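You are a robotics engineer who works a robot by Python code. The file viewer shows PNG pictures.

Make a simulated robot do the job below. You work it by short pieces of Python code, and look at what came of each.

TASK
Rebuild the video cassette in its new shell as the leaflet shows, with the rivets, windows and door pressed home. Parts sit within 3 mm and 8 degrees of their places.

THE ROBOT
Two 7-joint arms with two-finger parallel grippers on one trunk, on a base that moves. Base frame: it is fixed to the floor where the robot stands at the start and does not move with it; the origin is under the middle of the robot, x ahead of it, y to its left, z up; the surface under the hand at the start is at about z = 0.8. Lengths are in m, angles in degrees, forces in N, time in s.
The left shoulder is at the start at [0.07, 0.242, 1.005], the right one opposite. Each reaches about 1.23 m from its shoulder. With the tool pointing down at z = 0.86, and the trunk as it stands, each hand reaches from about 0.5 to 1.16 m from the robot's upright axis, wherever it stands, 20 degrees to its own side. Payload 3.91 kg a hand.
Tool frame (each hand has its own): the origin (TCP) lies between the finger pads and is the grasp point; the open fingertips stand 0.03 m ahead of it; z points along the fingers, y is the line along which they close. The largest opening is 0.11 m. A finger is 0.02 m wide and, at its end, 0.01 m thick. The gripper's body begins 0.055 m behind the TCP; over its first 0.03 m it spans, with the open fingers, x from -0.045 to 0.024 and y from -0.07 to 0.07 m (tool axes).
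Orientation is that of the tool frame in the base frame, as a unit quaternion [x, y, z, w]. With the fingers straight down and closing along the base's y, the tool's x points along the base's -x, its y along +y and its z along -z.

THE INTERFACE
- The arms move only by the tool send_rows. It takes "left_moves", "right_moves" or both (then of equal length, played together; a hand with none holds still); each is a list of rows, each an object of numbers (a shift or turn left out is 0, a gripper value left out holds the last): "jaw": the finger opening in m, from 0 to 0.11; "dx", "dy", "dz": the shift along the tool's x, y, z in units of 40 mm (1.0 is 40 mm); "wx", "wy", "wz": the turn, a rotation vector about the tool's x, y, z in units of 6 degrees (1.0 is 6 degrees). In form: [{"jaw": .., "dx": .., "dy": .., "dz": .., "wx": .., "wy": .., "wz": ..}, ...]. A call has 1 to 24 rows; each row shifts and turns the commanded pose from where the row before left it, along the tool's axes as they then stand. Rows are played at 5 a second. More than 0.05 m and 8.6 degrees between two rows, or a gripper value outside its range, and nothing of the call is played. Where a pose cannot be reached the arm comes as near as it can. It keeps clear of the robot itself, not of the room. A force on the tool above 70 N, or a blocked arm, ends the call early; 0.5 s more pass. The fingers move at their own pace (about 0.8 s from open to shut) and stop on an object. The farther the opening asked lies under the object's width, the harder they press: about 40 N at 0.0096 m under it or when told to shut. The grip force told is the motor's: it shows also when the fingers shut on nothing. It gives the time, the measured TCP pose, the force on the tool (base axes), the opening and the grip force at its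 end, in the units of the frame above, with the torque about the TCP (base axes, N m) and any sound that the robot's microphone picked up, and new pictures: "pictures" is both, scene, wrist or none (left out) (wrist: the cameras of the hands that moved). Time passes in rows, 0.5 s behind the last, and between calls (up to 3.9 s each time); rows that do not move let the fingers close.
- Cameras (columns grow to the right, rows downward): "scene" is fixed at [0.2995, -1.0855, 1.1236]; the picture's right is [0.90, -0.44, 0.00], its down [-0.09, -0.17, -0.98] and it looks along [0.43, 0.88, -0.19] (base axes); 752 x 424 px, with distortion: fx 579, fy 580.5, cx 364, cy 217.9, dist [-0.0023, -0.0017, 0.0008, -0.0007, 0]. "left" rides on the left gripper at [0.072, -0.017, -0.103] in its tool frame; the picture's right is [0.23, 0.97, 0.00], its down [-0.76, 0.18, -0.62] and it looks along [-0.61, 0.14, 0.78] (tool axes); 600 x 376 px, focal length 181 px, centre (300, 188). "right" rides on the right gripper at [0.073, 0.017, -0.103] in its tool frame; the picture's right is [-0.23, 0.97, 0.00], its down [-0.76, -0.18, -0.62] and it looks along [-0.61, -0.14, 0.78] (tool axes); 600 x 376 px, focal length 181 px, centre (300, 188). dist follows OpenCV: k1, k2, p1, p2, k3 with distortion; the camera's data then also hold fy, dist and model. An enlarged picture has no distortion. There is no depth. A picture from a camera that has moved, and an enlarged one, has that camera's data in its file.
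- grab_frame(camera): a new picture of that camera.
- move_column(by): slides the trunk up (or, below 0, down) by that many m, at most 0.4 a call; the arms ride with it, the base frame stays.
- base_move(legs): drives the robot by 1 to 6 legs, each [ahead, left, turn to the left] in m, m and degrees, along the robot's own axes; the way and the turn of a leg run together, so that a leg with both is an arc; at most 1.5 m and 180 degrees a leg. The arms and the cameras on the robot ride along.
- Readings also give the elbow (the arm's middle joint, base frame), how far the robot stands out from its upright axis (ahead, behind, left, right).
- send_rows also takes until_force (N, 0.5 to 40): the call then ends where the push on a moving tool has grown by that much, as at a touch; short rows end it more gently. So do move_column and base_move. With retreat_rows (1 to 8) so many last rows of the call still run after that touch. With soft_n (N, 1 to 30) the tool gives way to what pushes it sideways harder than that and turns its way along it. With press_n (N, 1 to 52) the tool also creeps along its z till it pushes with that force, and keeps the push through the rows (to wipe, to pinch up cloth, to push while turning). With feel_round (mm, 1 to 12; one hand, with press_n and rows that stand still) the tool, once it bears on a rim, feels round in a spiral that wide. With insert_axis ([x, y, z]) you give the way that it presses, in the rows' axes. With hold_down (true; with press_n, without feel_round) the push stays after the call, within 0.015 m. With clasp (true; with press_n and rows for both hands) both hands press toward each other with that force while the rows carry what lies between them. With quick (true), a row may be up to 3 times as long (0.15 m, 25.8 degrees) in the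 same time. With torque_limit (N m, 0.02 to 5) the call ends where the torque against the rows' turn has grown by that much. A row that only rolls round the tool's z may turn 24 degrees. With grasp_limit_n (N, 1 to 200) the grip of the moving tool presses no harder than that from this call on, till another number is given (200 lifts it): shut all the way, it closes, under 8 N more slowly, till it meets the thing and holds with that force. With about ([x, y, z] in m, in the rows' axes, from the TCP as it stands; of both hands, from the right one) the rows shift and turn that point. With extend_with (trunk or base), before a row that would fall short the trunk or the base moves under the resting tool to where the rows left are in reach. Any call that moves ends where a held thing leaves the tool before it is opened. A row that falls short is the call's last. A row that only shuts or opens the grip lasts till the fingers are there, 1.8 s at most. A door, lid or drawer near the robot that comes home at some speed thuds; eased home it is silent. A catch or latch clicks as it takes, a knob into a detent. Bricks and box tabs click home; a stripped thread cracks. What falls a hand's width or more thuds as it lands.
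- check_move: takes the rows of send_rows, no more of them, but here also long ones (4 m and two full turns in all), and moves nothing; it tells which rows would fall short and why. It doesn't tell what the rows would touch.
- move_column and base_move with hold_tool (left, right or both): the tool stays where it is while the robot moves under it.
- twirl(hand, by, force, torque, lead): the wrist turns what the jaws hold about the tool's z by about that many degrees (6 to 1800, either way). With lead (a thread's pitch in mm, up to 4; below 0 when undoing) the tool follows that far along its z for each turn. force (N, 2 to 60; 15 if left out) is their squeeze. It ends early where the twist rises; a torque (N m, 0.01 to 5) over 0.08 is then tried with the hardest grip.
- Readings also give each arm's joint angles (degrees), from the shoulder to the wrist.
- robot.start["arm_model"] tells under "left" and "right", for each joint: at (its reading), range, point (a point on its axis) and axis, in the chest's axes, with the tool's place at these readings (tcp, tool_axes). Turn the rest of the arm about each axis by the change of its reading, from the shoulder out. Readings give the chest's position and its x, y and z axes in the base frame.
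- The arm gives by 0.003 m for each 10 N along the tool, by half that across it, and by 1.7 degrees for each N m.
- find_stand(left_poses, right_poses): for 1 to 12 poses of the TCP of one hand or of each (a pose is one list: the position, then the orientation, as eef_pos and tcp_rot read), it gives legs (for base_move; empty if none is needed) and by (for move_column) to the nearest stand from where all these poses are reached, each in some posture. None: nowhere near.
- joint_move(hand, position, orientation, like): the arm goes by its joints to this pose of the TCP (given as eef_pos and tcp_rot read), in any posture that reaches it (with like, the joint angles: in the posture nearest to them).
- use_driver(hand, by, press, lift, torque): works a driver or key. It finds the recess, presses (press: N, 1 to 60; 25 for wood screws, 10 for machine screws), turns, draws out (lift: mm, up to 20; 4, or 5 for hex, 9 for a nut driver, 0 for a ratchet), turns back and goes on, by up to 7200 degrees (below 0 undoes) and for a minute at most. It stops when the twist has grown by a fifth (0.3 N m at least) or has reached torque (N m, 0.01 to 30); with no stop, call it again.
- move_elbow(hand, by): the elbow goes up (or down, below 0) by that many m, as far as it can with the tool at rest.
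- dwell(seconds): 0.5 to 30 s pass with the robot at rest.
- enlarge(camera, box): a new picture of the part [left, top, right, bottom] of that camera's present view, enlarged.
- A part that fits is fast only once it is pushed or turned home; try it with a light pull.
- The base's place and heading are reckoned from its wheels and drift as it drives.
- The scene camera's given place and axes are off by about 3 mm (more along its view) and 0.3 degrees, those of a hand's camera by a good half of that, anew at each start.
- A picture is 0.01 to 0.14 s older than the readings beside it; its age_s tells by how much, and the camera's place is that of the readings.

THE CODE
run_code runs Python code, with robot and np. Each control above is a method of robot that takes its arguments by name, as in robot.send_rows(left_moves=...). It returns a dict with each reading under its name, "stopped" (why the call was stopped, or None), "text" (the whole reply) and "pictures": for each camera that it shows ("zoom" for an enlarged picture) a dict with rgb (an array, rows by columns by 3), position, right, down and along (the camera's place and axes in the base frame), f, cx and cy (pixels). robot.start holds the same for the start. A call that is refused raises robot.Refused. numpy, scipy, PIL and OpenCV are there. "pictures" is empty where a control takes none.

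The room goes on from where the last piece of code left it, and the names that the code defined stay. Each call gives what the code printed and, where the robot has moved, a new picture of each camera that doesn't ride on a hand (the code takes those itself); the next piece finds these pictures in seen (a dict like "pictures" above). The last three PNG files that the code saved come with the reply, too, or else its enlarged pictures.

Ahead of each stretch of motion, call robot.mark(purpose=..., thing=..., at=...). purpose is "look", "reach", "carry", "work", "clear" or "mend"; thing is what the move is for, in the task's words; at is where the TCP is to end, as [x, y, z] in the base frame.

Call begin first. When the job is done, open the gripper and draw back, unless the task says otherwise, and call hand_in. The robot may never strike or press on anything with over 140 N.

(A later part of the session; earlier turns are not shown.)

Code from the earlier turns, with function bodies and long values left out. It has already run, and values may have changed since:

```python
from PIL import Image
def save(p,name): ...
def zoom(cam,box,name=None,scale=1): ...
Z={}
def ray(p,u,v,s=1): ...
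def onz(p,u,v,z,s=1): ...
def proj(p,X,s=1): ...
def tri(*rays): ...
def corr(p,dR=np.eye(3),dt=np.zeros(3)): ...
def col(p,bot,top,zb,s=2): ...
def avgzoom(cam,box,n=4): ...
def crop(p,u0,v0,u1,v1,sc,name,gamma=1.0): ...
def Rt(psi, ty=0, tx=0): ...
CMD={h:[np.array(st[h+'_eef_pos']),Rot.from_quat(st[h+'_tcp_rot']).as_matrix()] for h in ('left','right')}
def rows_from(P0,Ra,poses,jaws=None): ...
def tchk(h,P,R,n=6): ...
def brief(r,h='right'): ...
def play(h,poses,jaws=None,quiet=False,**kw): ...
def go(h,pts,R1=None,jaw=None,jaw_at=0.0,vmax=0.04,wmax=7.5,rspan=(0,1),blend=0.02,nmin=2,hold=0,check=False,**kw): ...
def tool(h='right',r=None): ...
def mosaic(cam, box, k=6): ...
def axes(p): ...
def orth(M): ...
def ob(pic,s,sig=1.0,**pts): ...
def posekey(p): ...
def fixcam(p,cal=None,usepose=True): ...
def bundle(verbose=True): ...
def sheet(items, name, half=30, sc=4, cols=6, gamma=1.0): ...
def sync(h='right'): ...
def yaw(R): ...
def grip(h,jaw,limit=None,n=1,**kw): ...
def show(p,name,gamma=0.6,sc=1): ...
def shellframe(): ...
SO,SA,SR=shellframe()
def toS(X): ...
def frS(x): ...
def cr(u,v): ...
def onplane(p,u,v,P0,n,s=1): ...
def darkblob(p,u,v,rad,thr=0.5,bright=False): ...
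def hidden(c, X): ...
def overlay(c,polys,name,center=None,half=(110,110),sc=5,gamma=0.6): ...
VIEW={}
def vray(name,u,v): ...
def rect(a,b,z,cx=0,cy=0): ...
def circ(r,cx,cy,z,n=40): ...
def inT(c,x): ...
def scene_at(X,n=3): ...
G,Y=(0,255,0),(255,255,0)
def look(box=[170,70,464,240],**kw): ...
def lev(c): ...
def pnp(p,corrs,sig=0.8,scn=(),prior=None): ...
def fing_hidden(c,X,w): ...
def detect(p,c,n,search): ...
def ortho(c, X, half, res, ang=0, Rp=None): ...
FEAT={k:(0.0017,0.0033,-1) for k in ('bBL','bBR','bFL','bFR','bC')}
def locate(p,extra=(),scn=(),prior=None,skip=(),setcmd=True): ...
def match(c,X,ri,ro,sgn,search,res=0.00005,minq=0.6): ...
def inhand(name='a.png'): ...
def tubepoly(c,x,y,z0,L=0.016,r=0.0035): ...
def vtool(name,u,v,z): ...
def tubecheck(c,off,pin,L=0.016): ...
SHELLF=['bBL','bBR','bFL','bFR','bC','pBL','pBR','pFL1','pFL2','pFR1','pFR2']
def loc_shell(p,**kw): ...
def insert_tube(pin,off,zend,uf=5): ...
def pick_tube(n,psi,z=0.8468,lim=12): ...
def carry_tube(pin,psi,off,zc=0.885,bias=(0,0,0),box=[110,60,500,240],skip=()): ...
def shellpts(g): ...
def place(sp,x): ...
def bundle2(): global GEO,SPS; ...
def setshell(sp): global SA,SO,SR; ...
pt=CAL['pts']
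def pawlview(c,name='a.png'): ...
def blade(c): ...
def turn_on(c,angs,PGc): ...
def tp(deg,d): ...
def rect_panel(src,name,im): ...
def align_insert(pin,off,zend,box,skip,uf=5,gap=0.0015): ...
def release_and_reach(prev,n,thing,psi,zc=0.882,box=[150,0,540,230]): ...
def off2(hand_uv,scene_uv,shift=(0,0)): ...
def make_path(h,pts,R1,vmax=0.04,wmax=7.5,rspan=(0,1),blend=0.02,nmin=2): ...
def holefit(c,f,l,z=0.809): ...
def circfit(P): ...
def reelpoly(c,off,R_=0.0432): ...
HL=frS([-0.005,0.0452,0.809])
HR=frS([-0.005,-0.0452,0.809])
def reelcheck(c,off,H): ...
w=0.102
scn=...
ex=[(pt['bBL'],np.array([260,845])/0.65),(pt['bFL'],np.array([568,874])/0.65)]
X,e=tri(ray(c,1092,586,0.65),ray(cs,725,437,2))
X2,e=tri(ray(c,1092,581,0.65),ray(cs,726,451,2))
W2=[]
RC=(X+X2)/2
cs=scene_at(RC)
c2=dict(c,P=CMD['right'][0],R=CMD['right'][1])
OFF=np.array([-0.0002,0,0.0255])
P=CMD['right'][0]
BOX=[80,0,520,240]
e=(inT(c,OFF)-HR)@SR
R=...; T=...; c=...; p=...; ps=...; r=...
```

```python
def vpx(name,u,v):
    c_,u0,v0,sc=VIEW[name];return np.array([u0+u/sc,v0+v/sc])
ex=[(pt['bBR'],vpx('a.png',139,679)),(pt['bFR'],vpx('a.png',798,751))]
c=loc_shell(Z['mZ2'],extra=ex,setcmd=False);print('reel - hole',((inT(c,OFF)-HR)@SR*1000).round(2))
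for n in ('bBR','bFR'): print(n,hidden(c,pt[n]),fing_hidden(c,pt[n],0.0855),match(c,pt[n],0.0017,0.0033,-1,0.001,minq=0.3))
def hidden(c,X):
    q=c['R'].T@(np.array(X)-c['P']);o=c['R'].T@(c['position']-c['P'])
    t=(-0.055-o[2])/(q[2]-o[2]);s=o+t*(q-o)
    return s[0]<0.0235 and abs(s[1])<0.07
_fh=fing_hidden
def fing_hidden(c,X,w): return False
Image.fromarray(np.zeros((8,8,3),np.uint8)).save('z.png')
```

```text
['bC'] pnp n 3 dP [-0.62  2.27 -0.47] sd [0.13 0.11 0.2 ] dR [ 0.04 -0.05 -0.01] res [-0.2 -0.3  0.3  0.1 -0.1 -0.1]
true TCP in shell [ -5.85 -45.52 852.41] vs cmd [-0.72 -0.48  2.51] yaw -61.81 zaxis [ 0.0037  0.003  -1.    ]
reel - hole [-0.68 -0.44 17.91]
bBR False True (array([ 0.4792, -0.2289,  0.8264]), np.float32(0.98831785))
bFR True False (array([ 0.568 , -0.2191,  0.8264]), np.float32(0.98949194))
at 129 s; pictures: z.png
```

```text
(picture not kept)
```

```python
P,R=CMD['right'];d=SR@np.array([0.0007,0.0005,0])
r=play('right',[(P+d+[0,0,-0.0006],R),(P+d+[0,0,-0.0014],R)]+[(P+d+[0,0,-0.002],R)]*3,until_force=5)
p=mosaic('right',BOX);c=loc_shell(p);reelcheck(c,OFF,HR)
```

```text
t 129.8 stopped None pos [ 0.5136 -0.1833  0.8507] err mm [-0.9 -0.9  2.8] rot err [-0.06 -0.28 -0.  ] F [0.1, 0.9, 1.6] w 0.0855 gf 11.9
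   joints [100.5, 56.3, -94.4, 138.5, -83.8, 88.5, -36.2] elbow [0.3973, -0.6727, 1.0565] chest [0.0092, -0.001, 0.9975]
   >> right joints allow a turn about the tool's z of [210.0, -130.0]
   >> right_mean force [-0.22, 0.0, 1.82]
   >> right joints allow a turn about the tool's z of [210.0, -130.0]
['bBR', 'bFR', 'bC'] pnp n 3 dP [-0.97  0.18  0.12] sd [0.13 0.11 0.21] dR [0.03 0.05 0.  ] res [-0.7 -0.1  0.7 -0.3 -0.1  0.3]
true TCP in shell [ -4.73 -44.62 850.78] vs cmd [-0.3  -0.08  2.88] yaw -61.93 zaxis [ 0.0042  0.0025 -1.    ]
reel - hole [ 0.46  0.44 16.28]
at 130 s; pictures: scene, a.png, b.png
```

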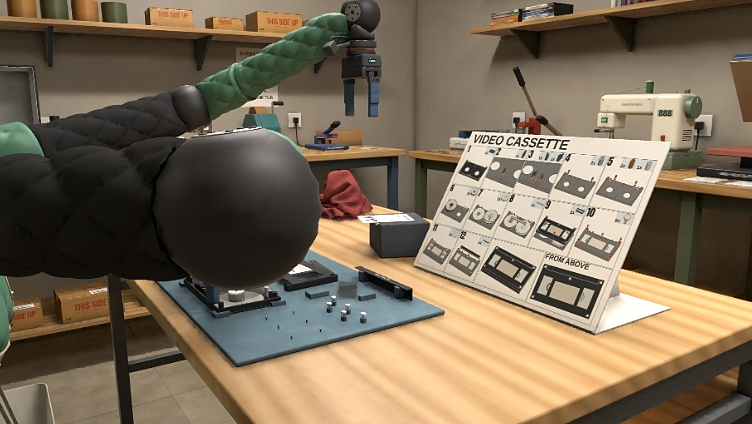

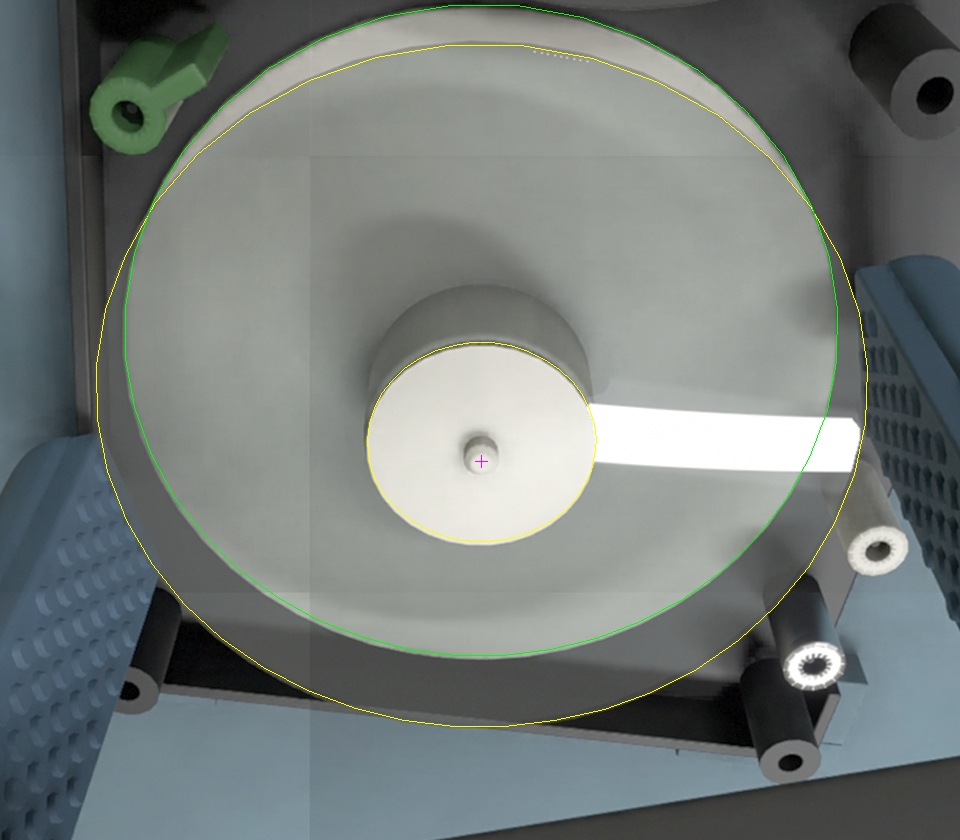

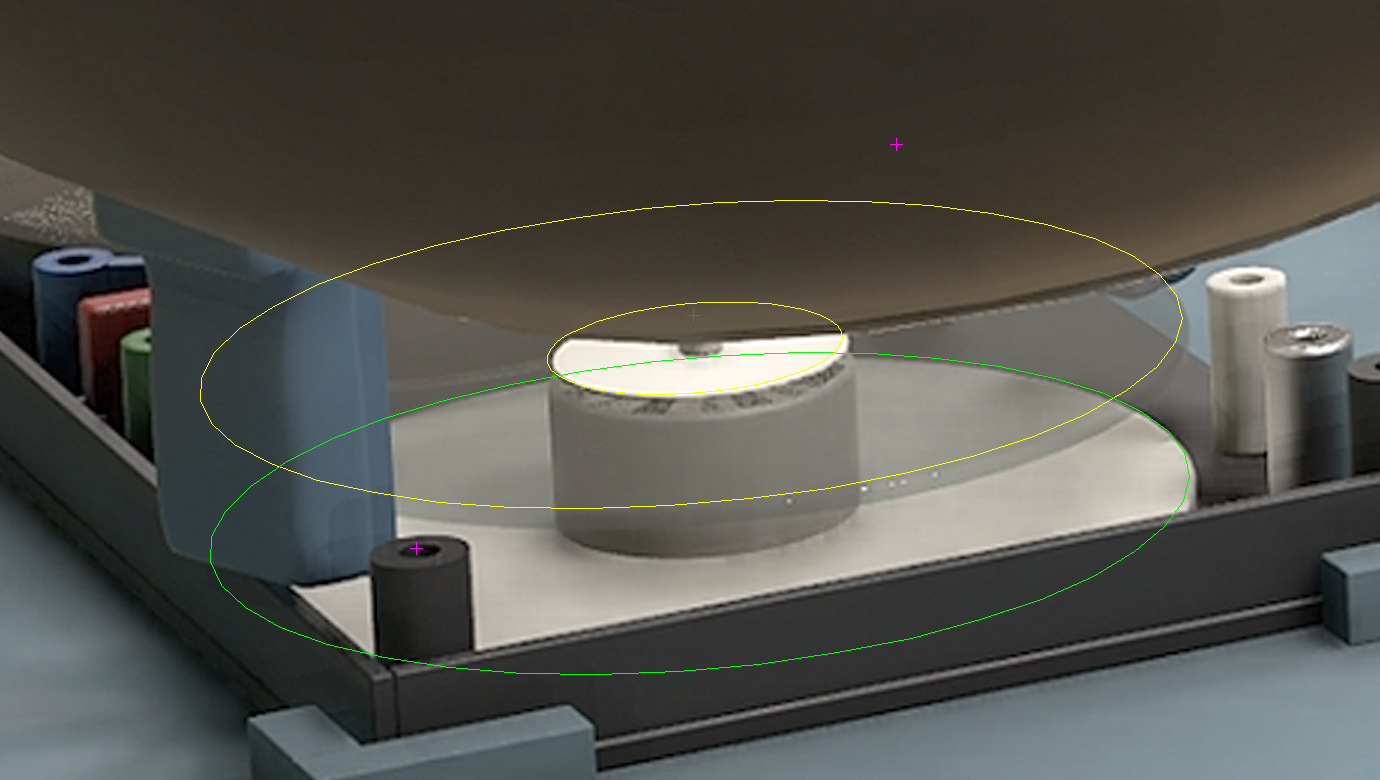

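```python
robot.mark(purpose='clear',thing='empty reel',at=list(CMD['right'][0]))
r=grip('right',0.094,quiet=True)
robot.mark(purpose='reach',thing='spring strip',at=[0.7148,-0.046,0.837])
P=CMD['right'][0]
r=go('right',[[P[0],P[1],0.882],[0.7145,-0.047,0.882],[0.7145,-0.047,0.858]],Rt(-90),jaw=0.020,jaw_at=0.2,rspan=(0.12,0.92),blend=0.018,hold=1)
Z['nA']=mosaic('right',[10,0,420,240]);show(Z['nA'],'a.png',0.8,0.7)
P,R=sync();print(P)
cs=scene_at([0.714,-0.05,0.82]);show(cs,'b.png',0.8,2)
```

```text
t 133.9 stopped None pos [ 0.7155 -0.0502  0.858 ] err mm [ 1.  -3.2  0. ] rot err [-0.65 -0.16 -0.16] F [0.7, -0.2, -0.4] w 0.0556 gf 0.1
   joints [100.8, 34.3, -96.2, 108.9, -82.4, 87.4, -15.8] elbow [0.5314, -0.5146, 1.0782] chest [0.0115, -0.0006, 0.991]
   >> right joints allow a turn about the tool's z of [190.0, -150.0]
   >> right joints allow a turn about the tool's z of [190.0, -150.0]
[ 0.7171 -0.0494  0.8567]
at 136 s; pictures: scene, a.png, b.png
```

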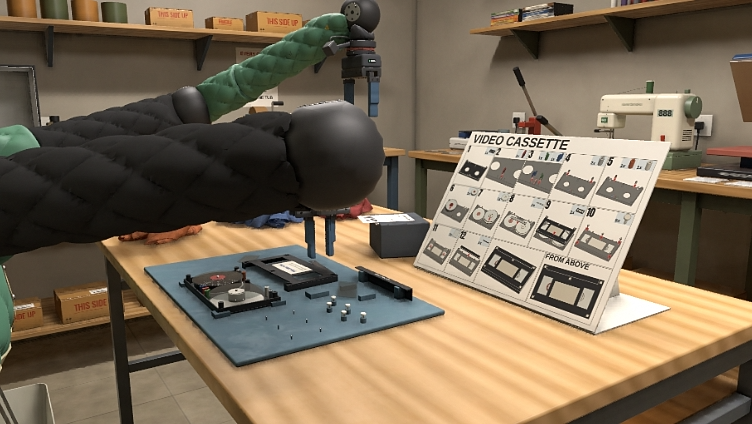

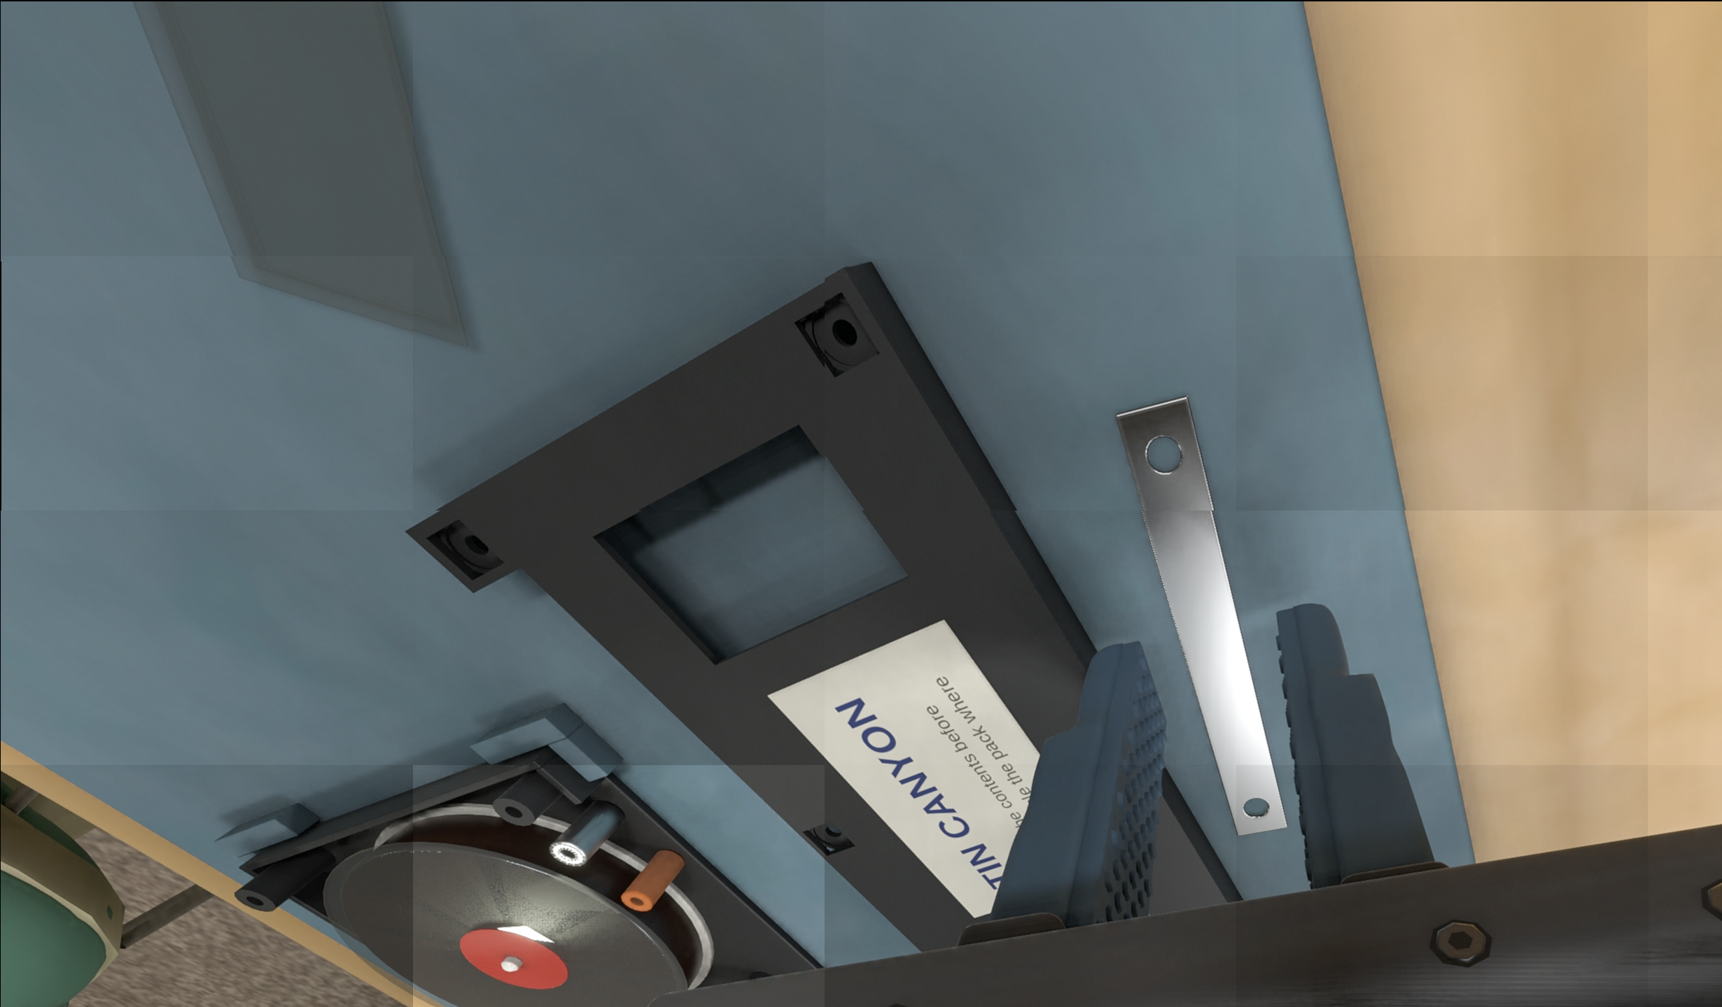

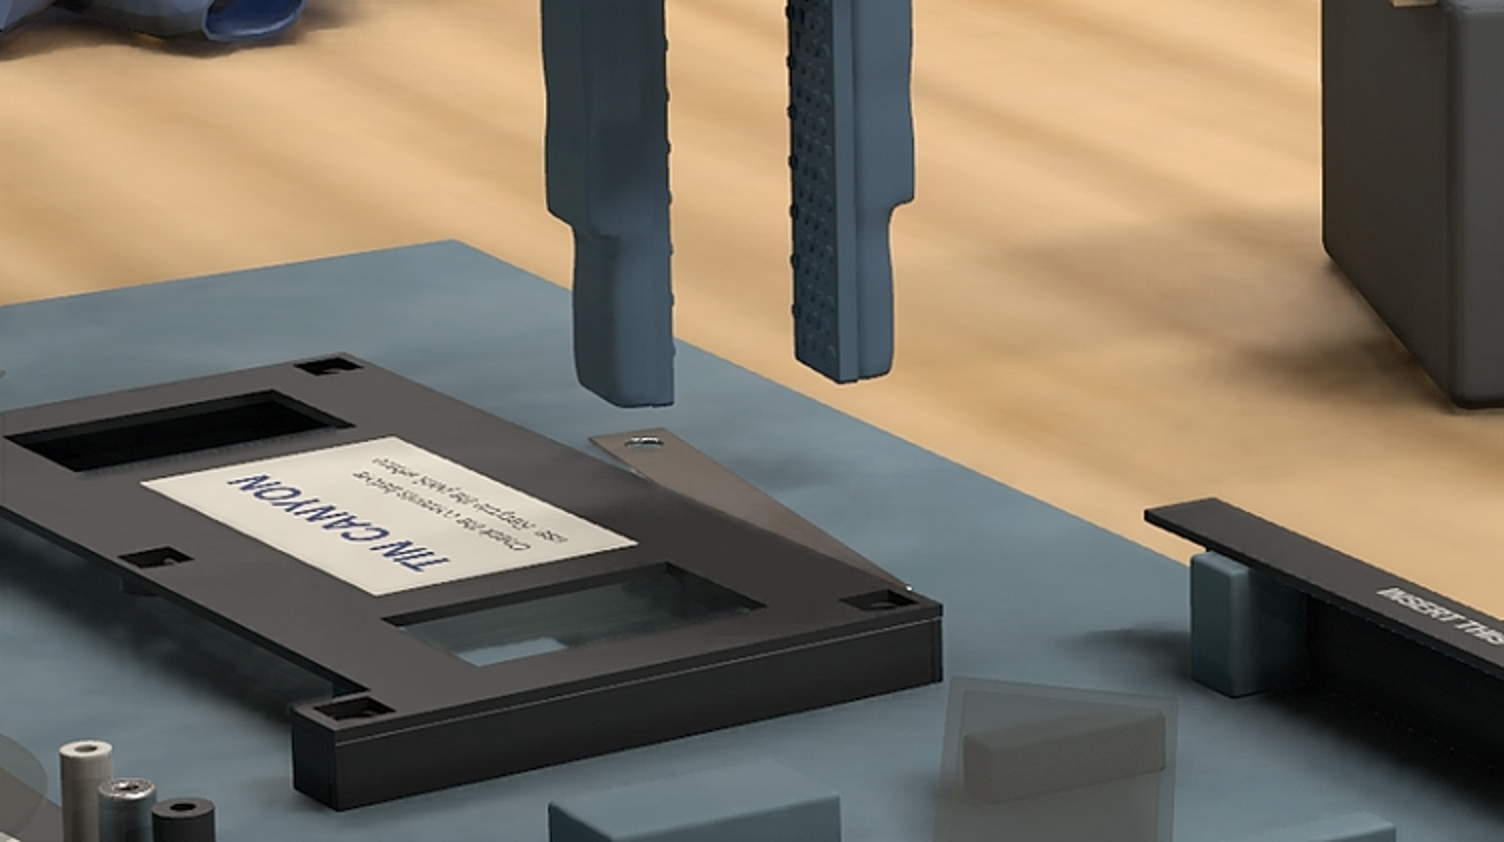

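```python
Z['nA']=mosaic('right',[10,0,420,240]);cs=scene_at([0.714,-0.05,0.82])
r=robot.grab_frame(camera='right');print([k for k in r])
c=fixcam(Z['nA']);print(c['P'],yaw(c['R']),c['R'][:,2])
polys=[(circ(0.0035,0.7142,-0.0123,0.8072),Y),(circ(0.0035,0.7141,-0.1022,0.8072),Y),(np.array([[0.7065,-0.1553,0.8177],[0.678,0.0313,0.8177],[0.574,0.0124,0.8182]]),G)]
polys+=[(inT(c,[[0.0096,sy*0.0105,0.0295],[-0.0096,sy*0.0105,0.0295]]),(255,0,255)) for sy in(-1,1)]
overlay(c,polys,'a.png',center=(1600,800),half=(450,450),sc=1.3,gamma=0.7);overlay(cs,polys,'b.png',center=(370,220),half=(150,110),sc=4,gamma=0.7)
```

```text
['stopped', 'text', 'taken', 'pictures']
[ 0.7171 -0.0494  0.8567] -90.28910991033862 [-0.0023 -0.0048 -1.    ]
at 136 s; pictures: a.png, b.png
```

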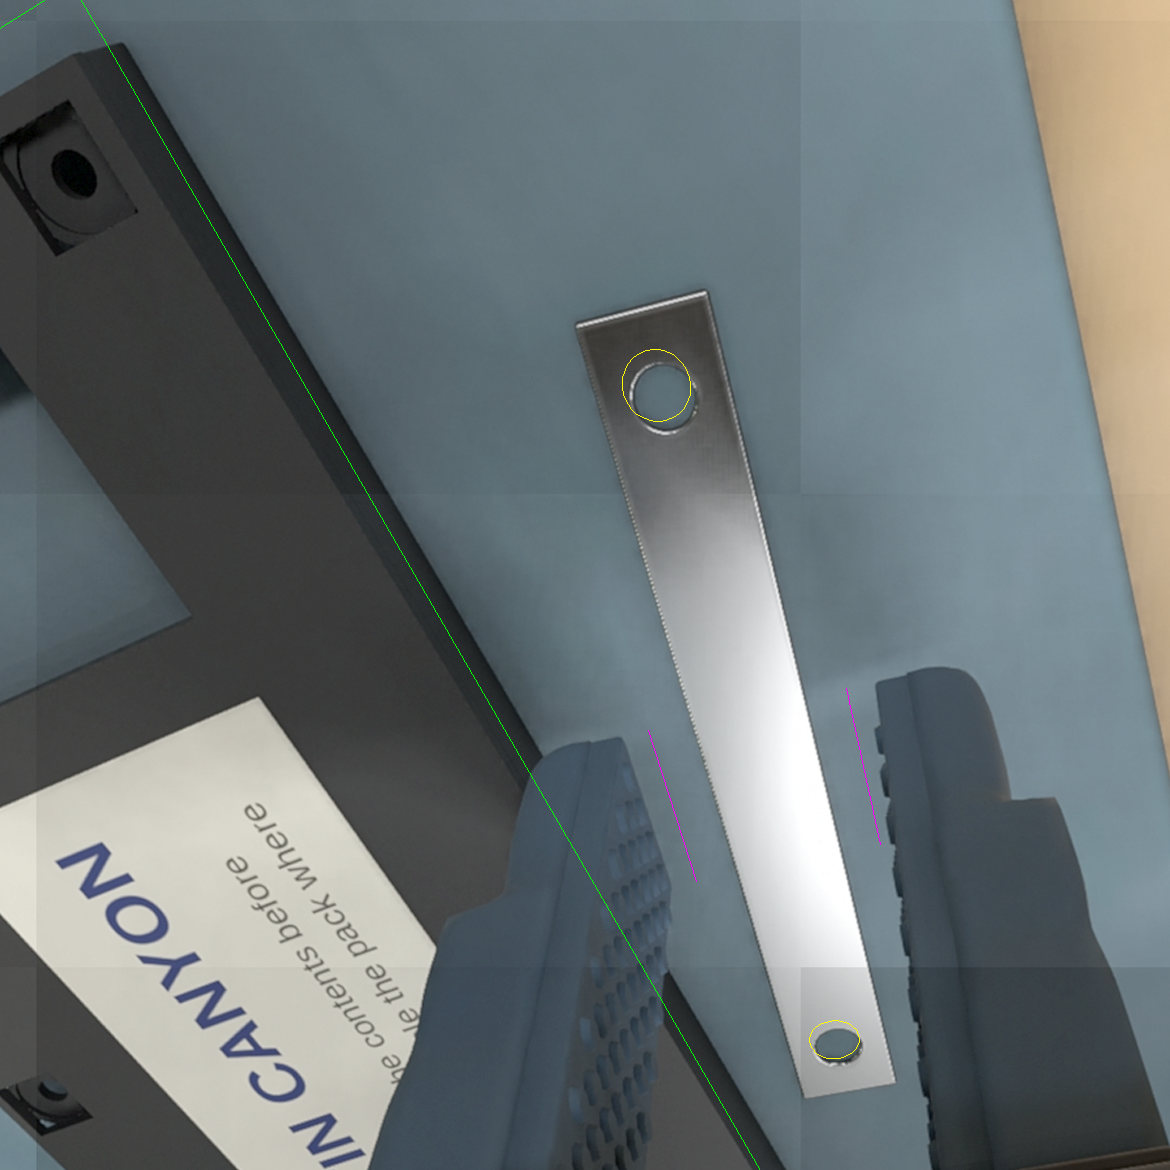

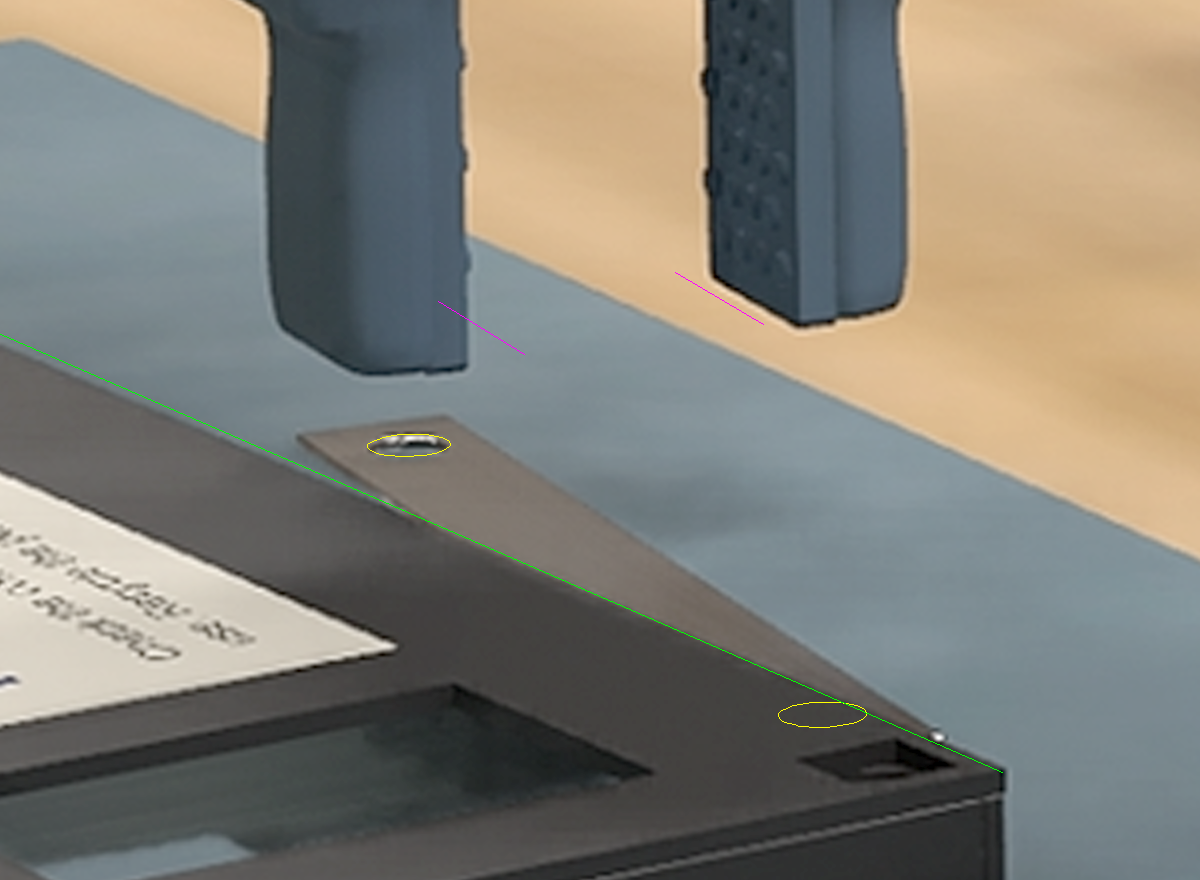

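```python
SH=[np.array([0.7142,-0.0123,0.8072]),np.array([0.7141,-0.1022,0.8072])]
ex=[(SH[0],vpx('a.png',664,397)),(SH[1],vpx('a.png',838,1046)),(pt['bFL'],np.array([514,809])/0.7),(pt['bBL'],np.array([256,901])/0.7)]
scn=[(cs,[-0.0096,-0.0135,0.0295],vpx('b.png',467,370)),(cs,[-0.0096,0.0135,0.0295],vpx('b.png',801,325)),(cs,[0.0096,0.0135,0.0295],vpx('b.png',712,276))]
c=pnp(Z['nA'],ex[:2],sig=1.0,scn=scn);print(c['P'],yaw(c['R']),c['R'][:,2]);CMD['right']=[c['P'].copy(),c['R'].copy()]
for uv in [(123,44),(543,757),(785,1168)]: print('wall foot',onz(c,*vpx('a.png',*uv),0.8064))
for uv in [(576,325),(707,291),(896,1081),(805,1098)]: print('strip',onz(c,*vpx('a.png',*uv),0.8072))
```

```text
pnp n 2 dP [-0.32  0.87 -0.76] sd [0.19 0.18 0.13] dR [-0.03  0.03  0.02] res [-1.7 -0.9  0.1  0.9  6.4 -1.6 -4.6  1.  -4.4 -0.2]
[ 0.7168 -0.0485  0.8559] -90.26466933508671 [-0.0028 -0.0052 -1.    ]
wall foot [0.6755 0.0275 0.8064]
wall foot [ 0.6885 -0.0493  0.8064]
wall foot [ 0.7012 -0.1247  0.8064]
strip [ 0.7078 -0.0039  0.8072]
strip [ 0.7212 -0.0039  0.8072]
strip [ 0.7209 -0.1104  0.8072]
strip [ 0.7075 -0.1106  0.8072]
at 136 s; pictures: none, as the robot has not moved
```

```python
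scn=[(cs,[x[0],np.sign(x[1])*0.0147,x[2]],uv) for _,x,uv in scn]
c=pnp(Z['nA'],ex[:2],sig=1.0,scn=scn);print(c['P'],yaw(c['R']),c['R'][:,2]);CMD['right']=[c['P'].copy(),c['R'].copy()]
Rs=Rt(-90);T=np.array([0.7146,-0.047,0.0])
ps=[np.r_[(c['P'][:2]+T[:2])/2,0.8555]]+[np.r_[T[:2],z] for z in (0.854,0.852,0.848,0.844,0.841,0.841)]
r=play('right',[(q,Rs) for q in ps],[0.0205]*len(ps),grasp_limit_n=200)
p=mosaic('right',[200,40,400,220]);c=fixcam(p);cs=scene_at([0.714,-0.05,0.82])
def strippolys(c,w):
    return [(circ(0.0035,*SH[0]),Y),(circ(0.0035,*SH[1]),Y),(np.array([[0.7012,-0.1247,0.8064],[0.6755,0.0275,0.8064]]),G)]+[(inT(c,[[0.0096,sy*(w/2+0.0005),0.0295],[-0.0096,sy*(w/2+0.0005),0.0295]]),(255,0,255)) for sy in(-1,1)]
polys=strippolys(c,0.0205)
overlay(c,polys,'a.png',center=(600,640),half=(300,400),sc=1.4,gamma=0.7);overlay(cs,polys,'b.png',center=(370,220),half=(150,110),sc=4,gamma=0.7)
```

```text
pnp n 2 dP [-0.5   0.97 -0.82] sd [0.14 0.17 0.12] dR [-0.1  -0.01  0.09] res [-0.3 -0.7  0.5  1.  -0.1 -0.6  0.2  0.4  0.2 -0.6]
[ 0.7166 -0.0484  0.8559] -90.1967930148978 [-0.0021 -0.0064 -1.    ]
t 137.9 stopped None pos [ 0.7128 -0.0463  0.8423] err mm [-1.8  0.7  1.3] rot err [-0.08 -0.08  0.16] F [-0.3, 0.4, 0.2] w 0.0204 gf 0.1
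   joints [99.6, 34.4, -96.3, 109.4, -83.5, 86.3, -15.8] elbow [0.5312, -0.5157, 1.0632] chest [0.0115, -0.0006, 0.991]
   >> right joints allow a turn about the tool's z of [190.0, -150.0]
   >> right joints allow a turn about the tool's z of [190.0, -150.0]
at 138 s; pictures: scene, a.png, b.png
```

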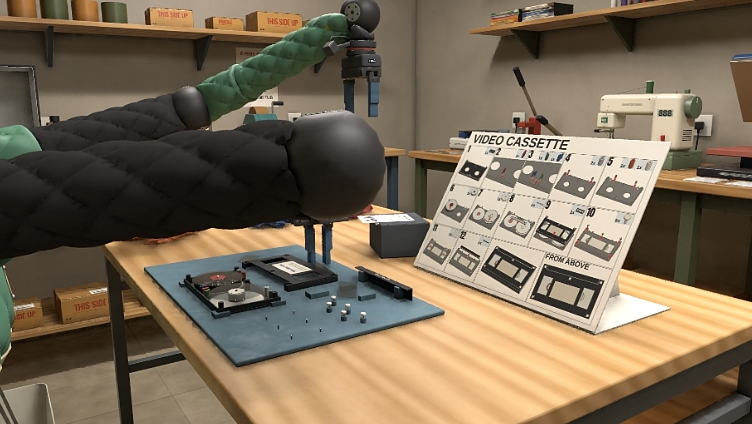

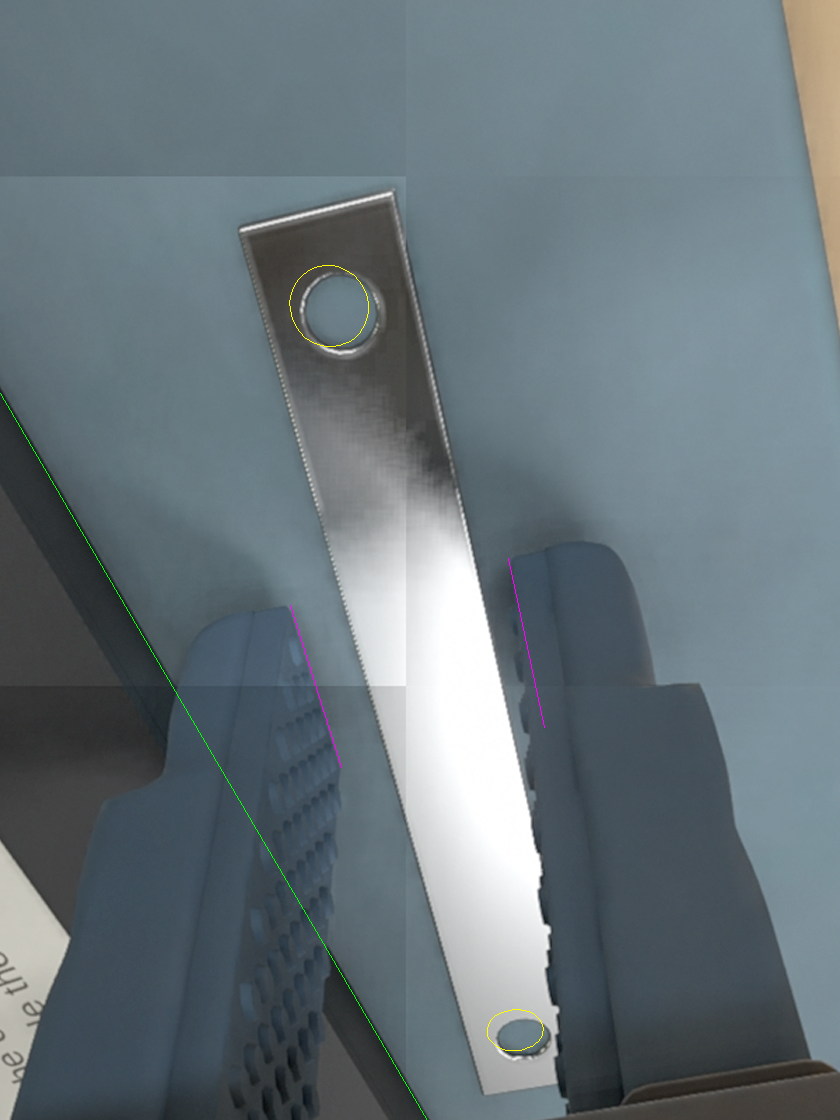

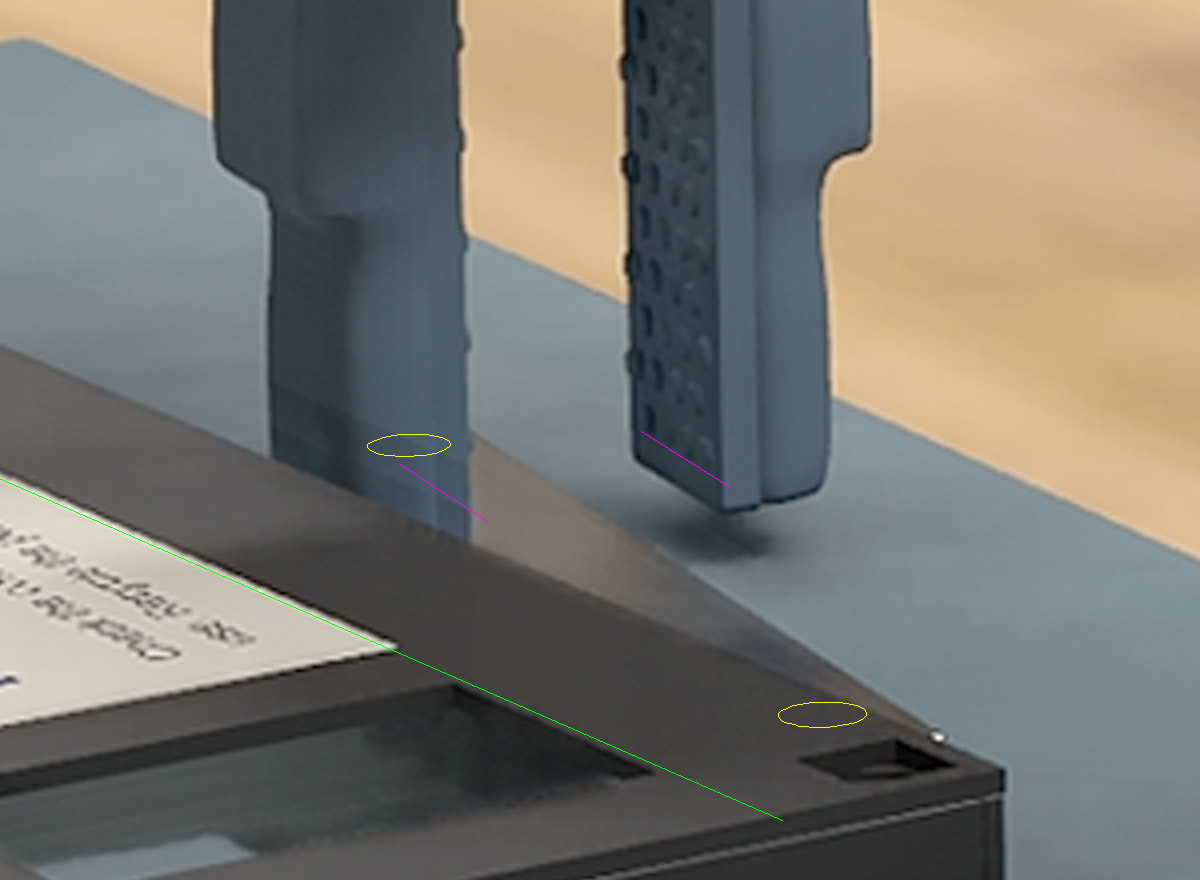

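```python
import inspect
print(CMD['right'])
p=mosaic('right',(200,90,400,230)) if False else robot.grab_frame(camera='right')['pictures']['right']
show(p,'a.png')
```

```text
[array([ 0.7146, -0.047 ,  0.841 ]), array([[-0.,  1.,  0.],
       [ 1.,  0.,  0.],
       [ 0.,  0., -1.]])]
at 138 s; pictures: a.png
```

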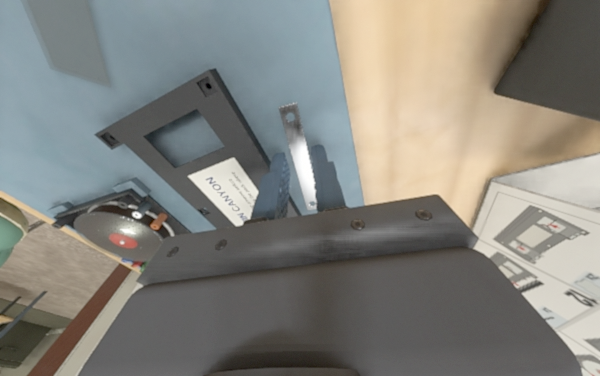

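```python
print(FEAT, SHELLF)
print({k:np.round(v,4) for k,v in pt.items()})
print(HL,HR,SH,SO,SA)
p=mosaic('right',(230,90,370,225)); show(p,'a.png')
```

```text
{'bBL': (0.0017, 0.0033, -1), 'bBR': (0.0017, 0.0033, -1), 'bFL': (0.0017, 0.0033, -1), 'bFR': (0.0017, 0.0033, -1), 'bC': (0.0017, 0.0033, -1), 'rivA': (0.0038, 0.0047, 1), 'rivB': (0.0038, 0.0047, 1), 'rivC': (0.0038, 0.0047, 1), 'rivD': (0.0038, 0.0047, 1), 'rivE': (0.0038, 0.0047, 1)} ['bBL', 'bBR', 'bFL', 'bFR', 'bC', 'pBL', 'pBR', 'pFL1', 'pFL2', 'pFR1', 'pFR2']
{'bBL': array([ 0.4601, -0.0563,  0.8264]), 'bBR': array([ 0.4792, -0.2287,  0.8264]), 'bC': array([ 0.5459, -0.1341,  0.8264]), 'bFL': array([ 0.5488, -0.0465,  0.8264]), 'bFR': array([ 0.5679, -0.2189,  0.8264]), 'blue': array([ 0.5392, -0.325 ,  0.8223]), 'door1': array([ 0.741 , -0.154 ,  0.8277]), 'door2': array([ 0.7534, -0.1526,  0.8277]), 'door3': array([ 0.7585, -0.3122,  0.8277]), 'door4': array([ 0.7708, -0.3106,  0.8277]), 'green': array([ 0.5439, -0.3678,  0.8223]), 'lever': array([ 0.6823, -0.2965,  0.8223]), 'orange': array([ 0.5345, -0.2821,  0.8223]), 'pBL': array([ 0.4692, -0.1289,  0.823 ]), 'pBR': array([ 0.4722, -0.1558,  0.823 ]), 'pFL1': array([ 0.5491, -0.0621,  0.823 ]), 'pFL2': array([ 0.5533, -0.0808,  0.823 ]), 'pFR1': array([ 0.5647, -0.2036,  0.823 ]), 'pFR2': array([ 0.5648, -0.1844,  0.823 ]), 'rivA': array([ 0.6315, -0.2934,  0.8203]), 'rivB': array([ 0.649 , -0.2694,  0.8203]), 'rivC': array([ 0.6365, -0.337 ,  0.8203]), 'rivD': array([ 0.6539, -0.3129,  0.8203]), 'rivE': array([ 0.6587, -0.357 ,  0.8203]), 'steel1': array([ 0.5793, -0.2772,  0.8222]), 'steel2': array([ 0.584 , -0.32  ,  0.8223]), 'w1': array([ 0.666 , -0.2441,  0.8117]), 'w2': array([ 0.6894, -0.1979,  0.8212]), 'w3': array([ 0.7188, -0.2121,  0.8175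]), 'w4': array([ 0.6952, -0.2586,  0.8078]), 'white': array([ 0.5887, -0.3628,  0.8223])}
[ 0.5041 -0.0932  0.809 ] [ 0.514  -0.1831  0.809 ] [array([ 0.7142, -0.0123,  0.8072]), array([ 0.7141, -0.1022,  0.8072])] [ 0.514  -0.1376  0.    ] 6.319096874569177
at 138 s; pictures: a.png
```

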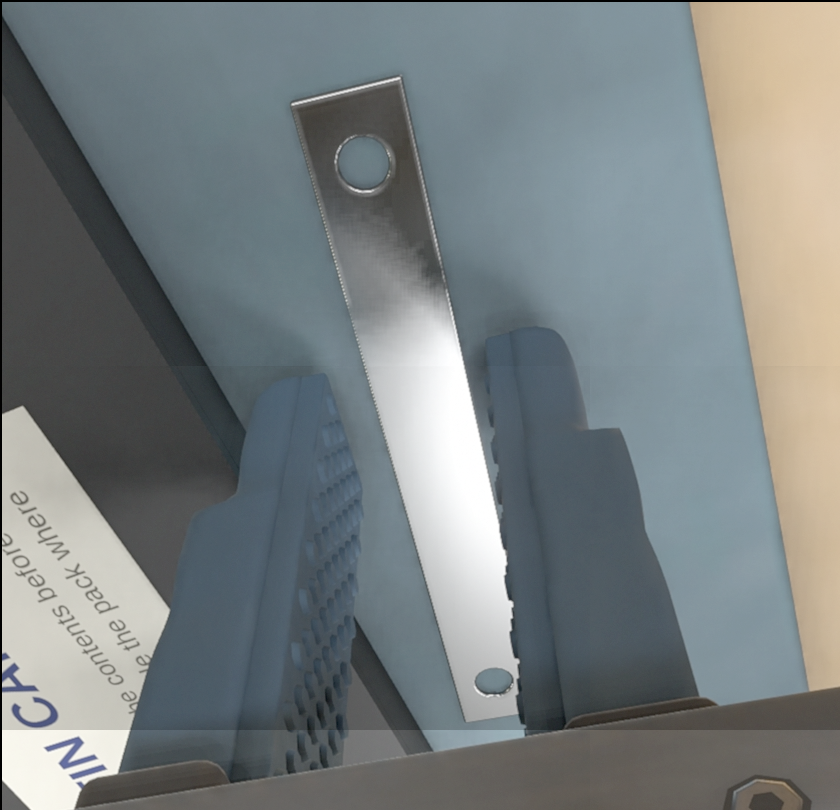

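```python
P0=CMD['right'][0].copy();R_=CMD['right'][1].copy()
poses=[(P0+[0,0,-d],R_) for d in (0.002,0.0035,0.0045,0.0053,0.006)]
r=play('right',poses,until_force=2.0)
print(r['text'])
p=mosaic('right',(230,90,370,225)); show(p,'a.png')
```

```text
t 139.4 stopped stopped in row 5 (right hand): the force on the tool changed by as much as was asked; the commanded pose now lies on the row's line, as far along as the tool got pos [ 0.7131 -0.0464  0.8384] err mm [0. 0. 0.] rot err [-0.16 -0.    0.32] F [-0.6, 0.5, 1.4] w 0.0204 gf 0.2
   joints [99.3, 34.4, -96.5, 109.4, -83.7, 86.2, -15.8] elbow [0.5325, -0.5168, 1.0601] chest [0.0114, -0.0007, 0.991]
   >> right joints allow a turn about the tool's z of [190.0, -150.0]
   >> right joints allow a turn about the tool's z of [190.0, -150.0]
time: 139.4
left_eef_pos: [0.8891, 0.1194, 1.1247]
left_tcp_rot: [0.0, 1.0, 0.001, 0.0]
left_ft_force: [-0.1, 0.0, 0.2]
left_wrist_torque: [0.02, 0.0, 0.02]
left_grip_width: 0.11
left_gripper_force: 0.0
left_joint angles: [103.0, 25.8, -73.6, 73.4, -85.0, 114.1, -129.7]
left_elbow: [0.5578, 0.4431, 1.114]
right_eef_pos: [0.7131, -0.0464, 0.8384]
right_tcp_rot: [0.705, 0.709, -0.001, 0.001]
right_ft_force: [-0.6, 0.5, 1.4]
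right_wrist_torque: [-0.01, 0.03, 0.02]
right_grip_width: 0.0204
right_gripper_force: 0.2
right_joint angles: [99.3, 34.4, -96.5, 109.4, -83.7, 86.2, -15.8]
right_elbow: [0.5325, -0.5168, 1.0601]
right joints allow a turn about the tool's z of: [190.0, -150.0]
trunk travel left (down, up): [-0.437, 0.503]
robot x, y, heading: [0.0011, -0.0006, -0.2]
stands out: [0.954, 0.27, 0.541, 0.598]
chest position: [0.0114, -0.0007, 0.991]
chest axes: [[0.9999, 0.0, -0.0111], [0.0, 1.0, 0.0002], [0.0111, -0.0002, 0.9999]]
stopped in row 5 (right hand): the force on the tool changed by as much as was asked; the commanded pose now lies on the row's line, as far along as the tool got
at 139 s; pictures: scene, a.png
```

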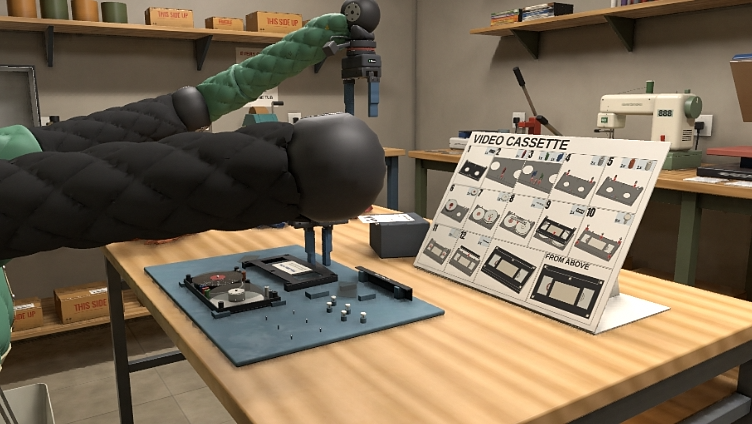

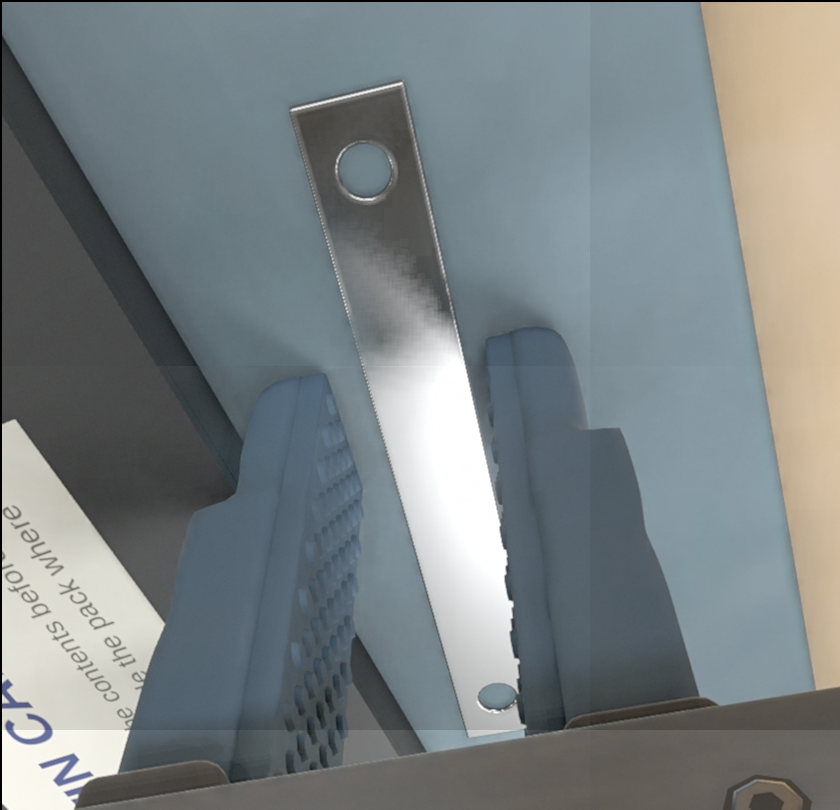

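```python
CMD['right'][0]=np.array([0.7140,-0.0468,0.8374])
r=grip('right',0.0,limit=16,n=3)
p=mosaic('right',(230,90,370,225)); show(p,'a.png')
pS1=p
```

```text
t 140.9 stopped None pos [ 0.7133 -0.0461  0.8384] err mm [-0.7  0.7  1. ] rot err [-0.16 -0.    0.16] F [-0.2, -1.8, 1.1] w 0.0131 gf 12.3
   joints [99.3, 34.3, -96.5, 109.3, -83.6, 86.3, -15.8] elbow [0.5325, -0.5168, 1.0601] chest [0.0113, -0.0007, 0.991]
   >> right joints allow a turn about the tool's z of [190.0, -150.0]
   >> right_mean force [-0.27, -0.61, 1.78]
   >> right joints allow a turn about the tool's z of [190.0, -150.0]
at 141 s; pictures: scene, a.png
```

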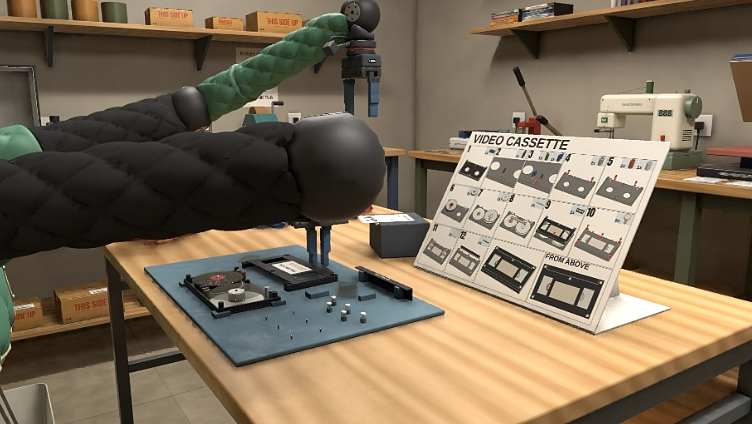

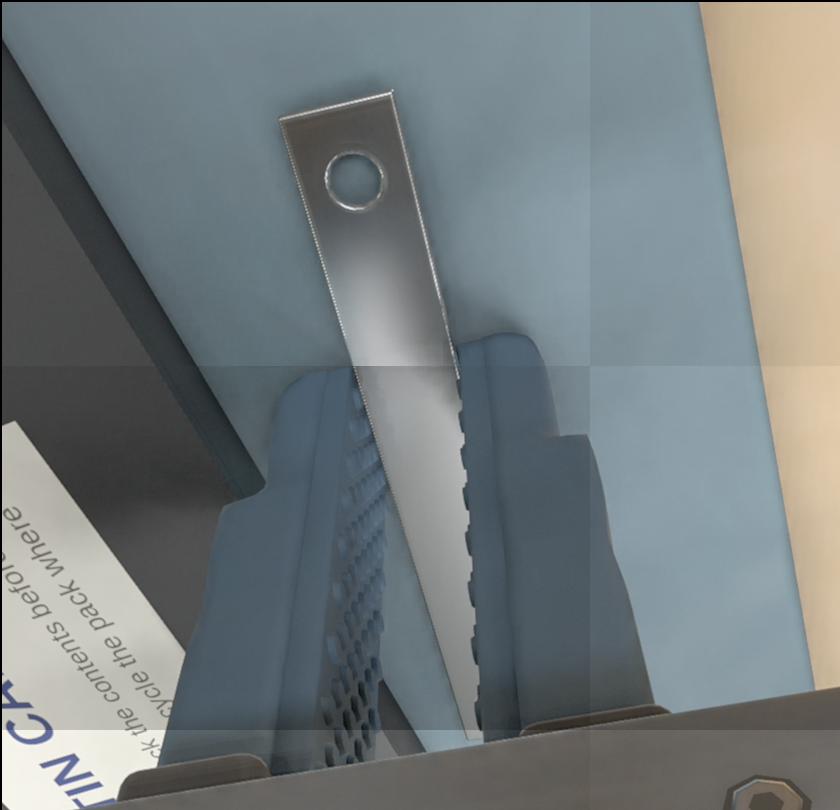

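```python
robot.mark(purpose='carry',thing='spring strip',at=[0.508,-0.128,0.857])
P0=CMD['right'][0].copy();R_=CMD['right'][1].copy()
poses=[(P0+[0,0,d],R_) for d in (0.002,0.006,0.013,0.022,0.030)]
r=play('right',poses)
p=mosaic('right',(230,90,370,225)); show(p,'a.png')
pS2=p
cs=scene_at(CMD['right'][0]+[0,0,-0.03]); show(cs,'b.png',sc=1.5)
```

```text
t 142.7 stopped None pos [ 0.7132 -0.0479  0.8678] err mm [-0.8 -1.1  0.4] rot err [-0.16  0.16  0.16] F [0.4, 0.1, 0.2] w 0.0133 gf 15.7
   joints [100.8, 34.3, -95.0, 109.0, -81.6, 88.1, -16.0] elbow [0.5306, -0.5164, 1.0744] chest [0.0115, -0.0006, 0.991]
   >> right joints allow a turn about the tool's z of [190.0, -150.0]
   >> right joints allow a turn about the tool's z of [190.0, -150.0]
at 143 s; pictures: scene, a.png, b.png
```

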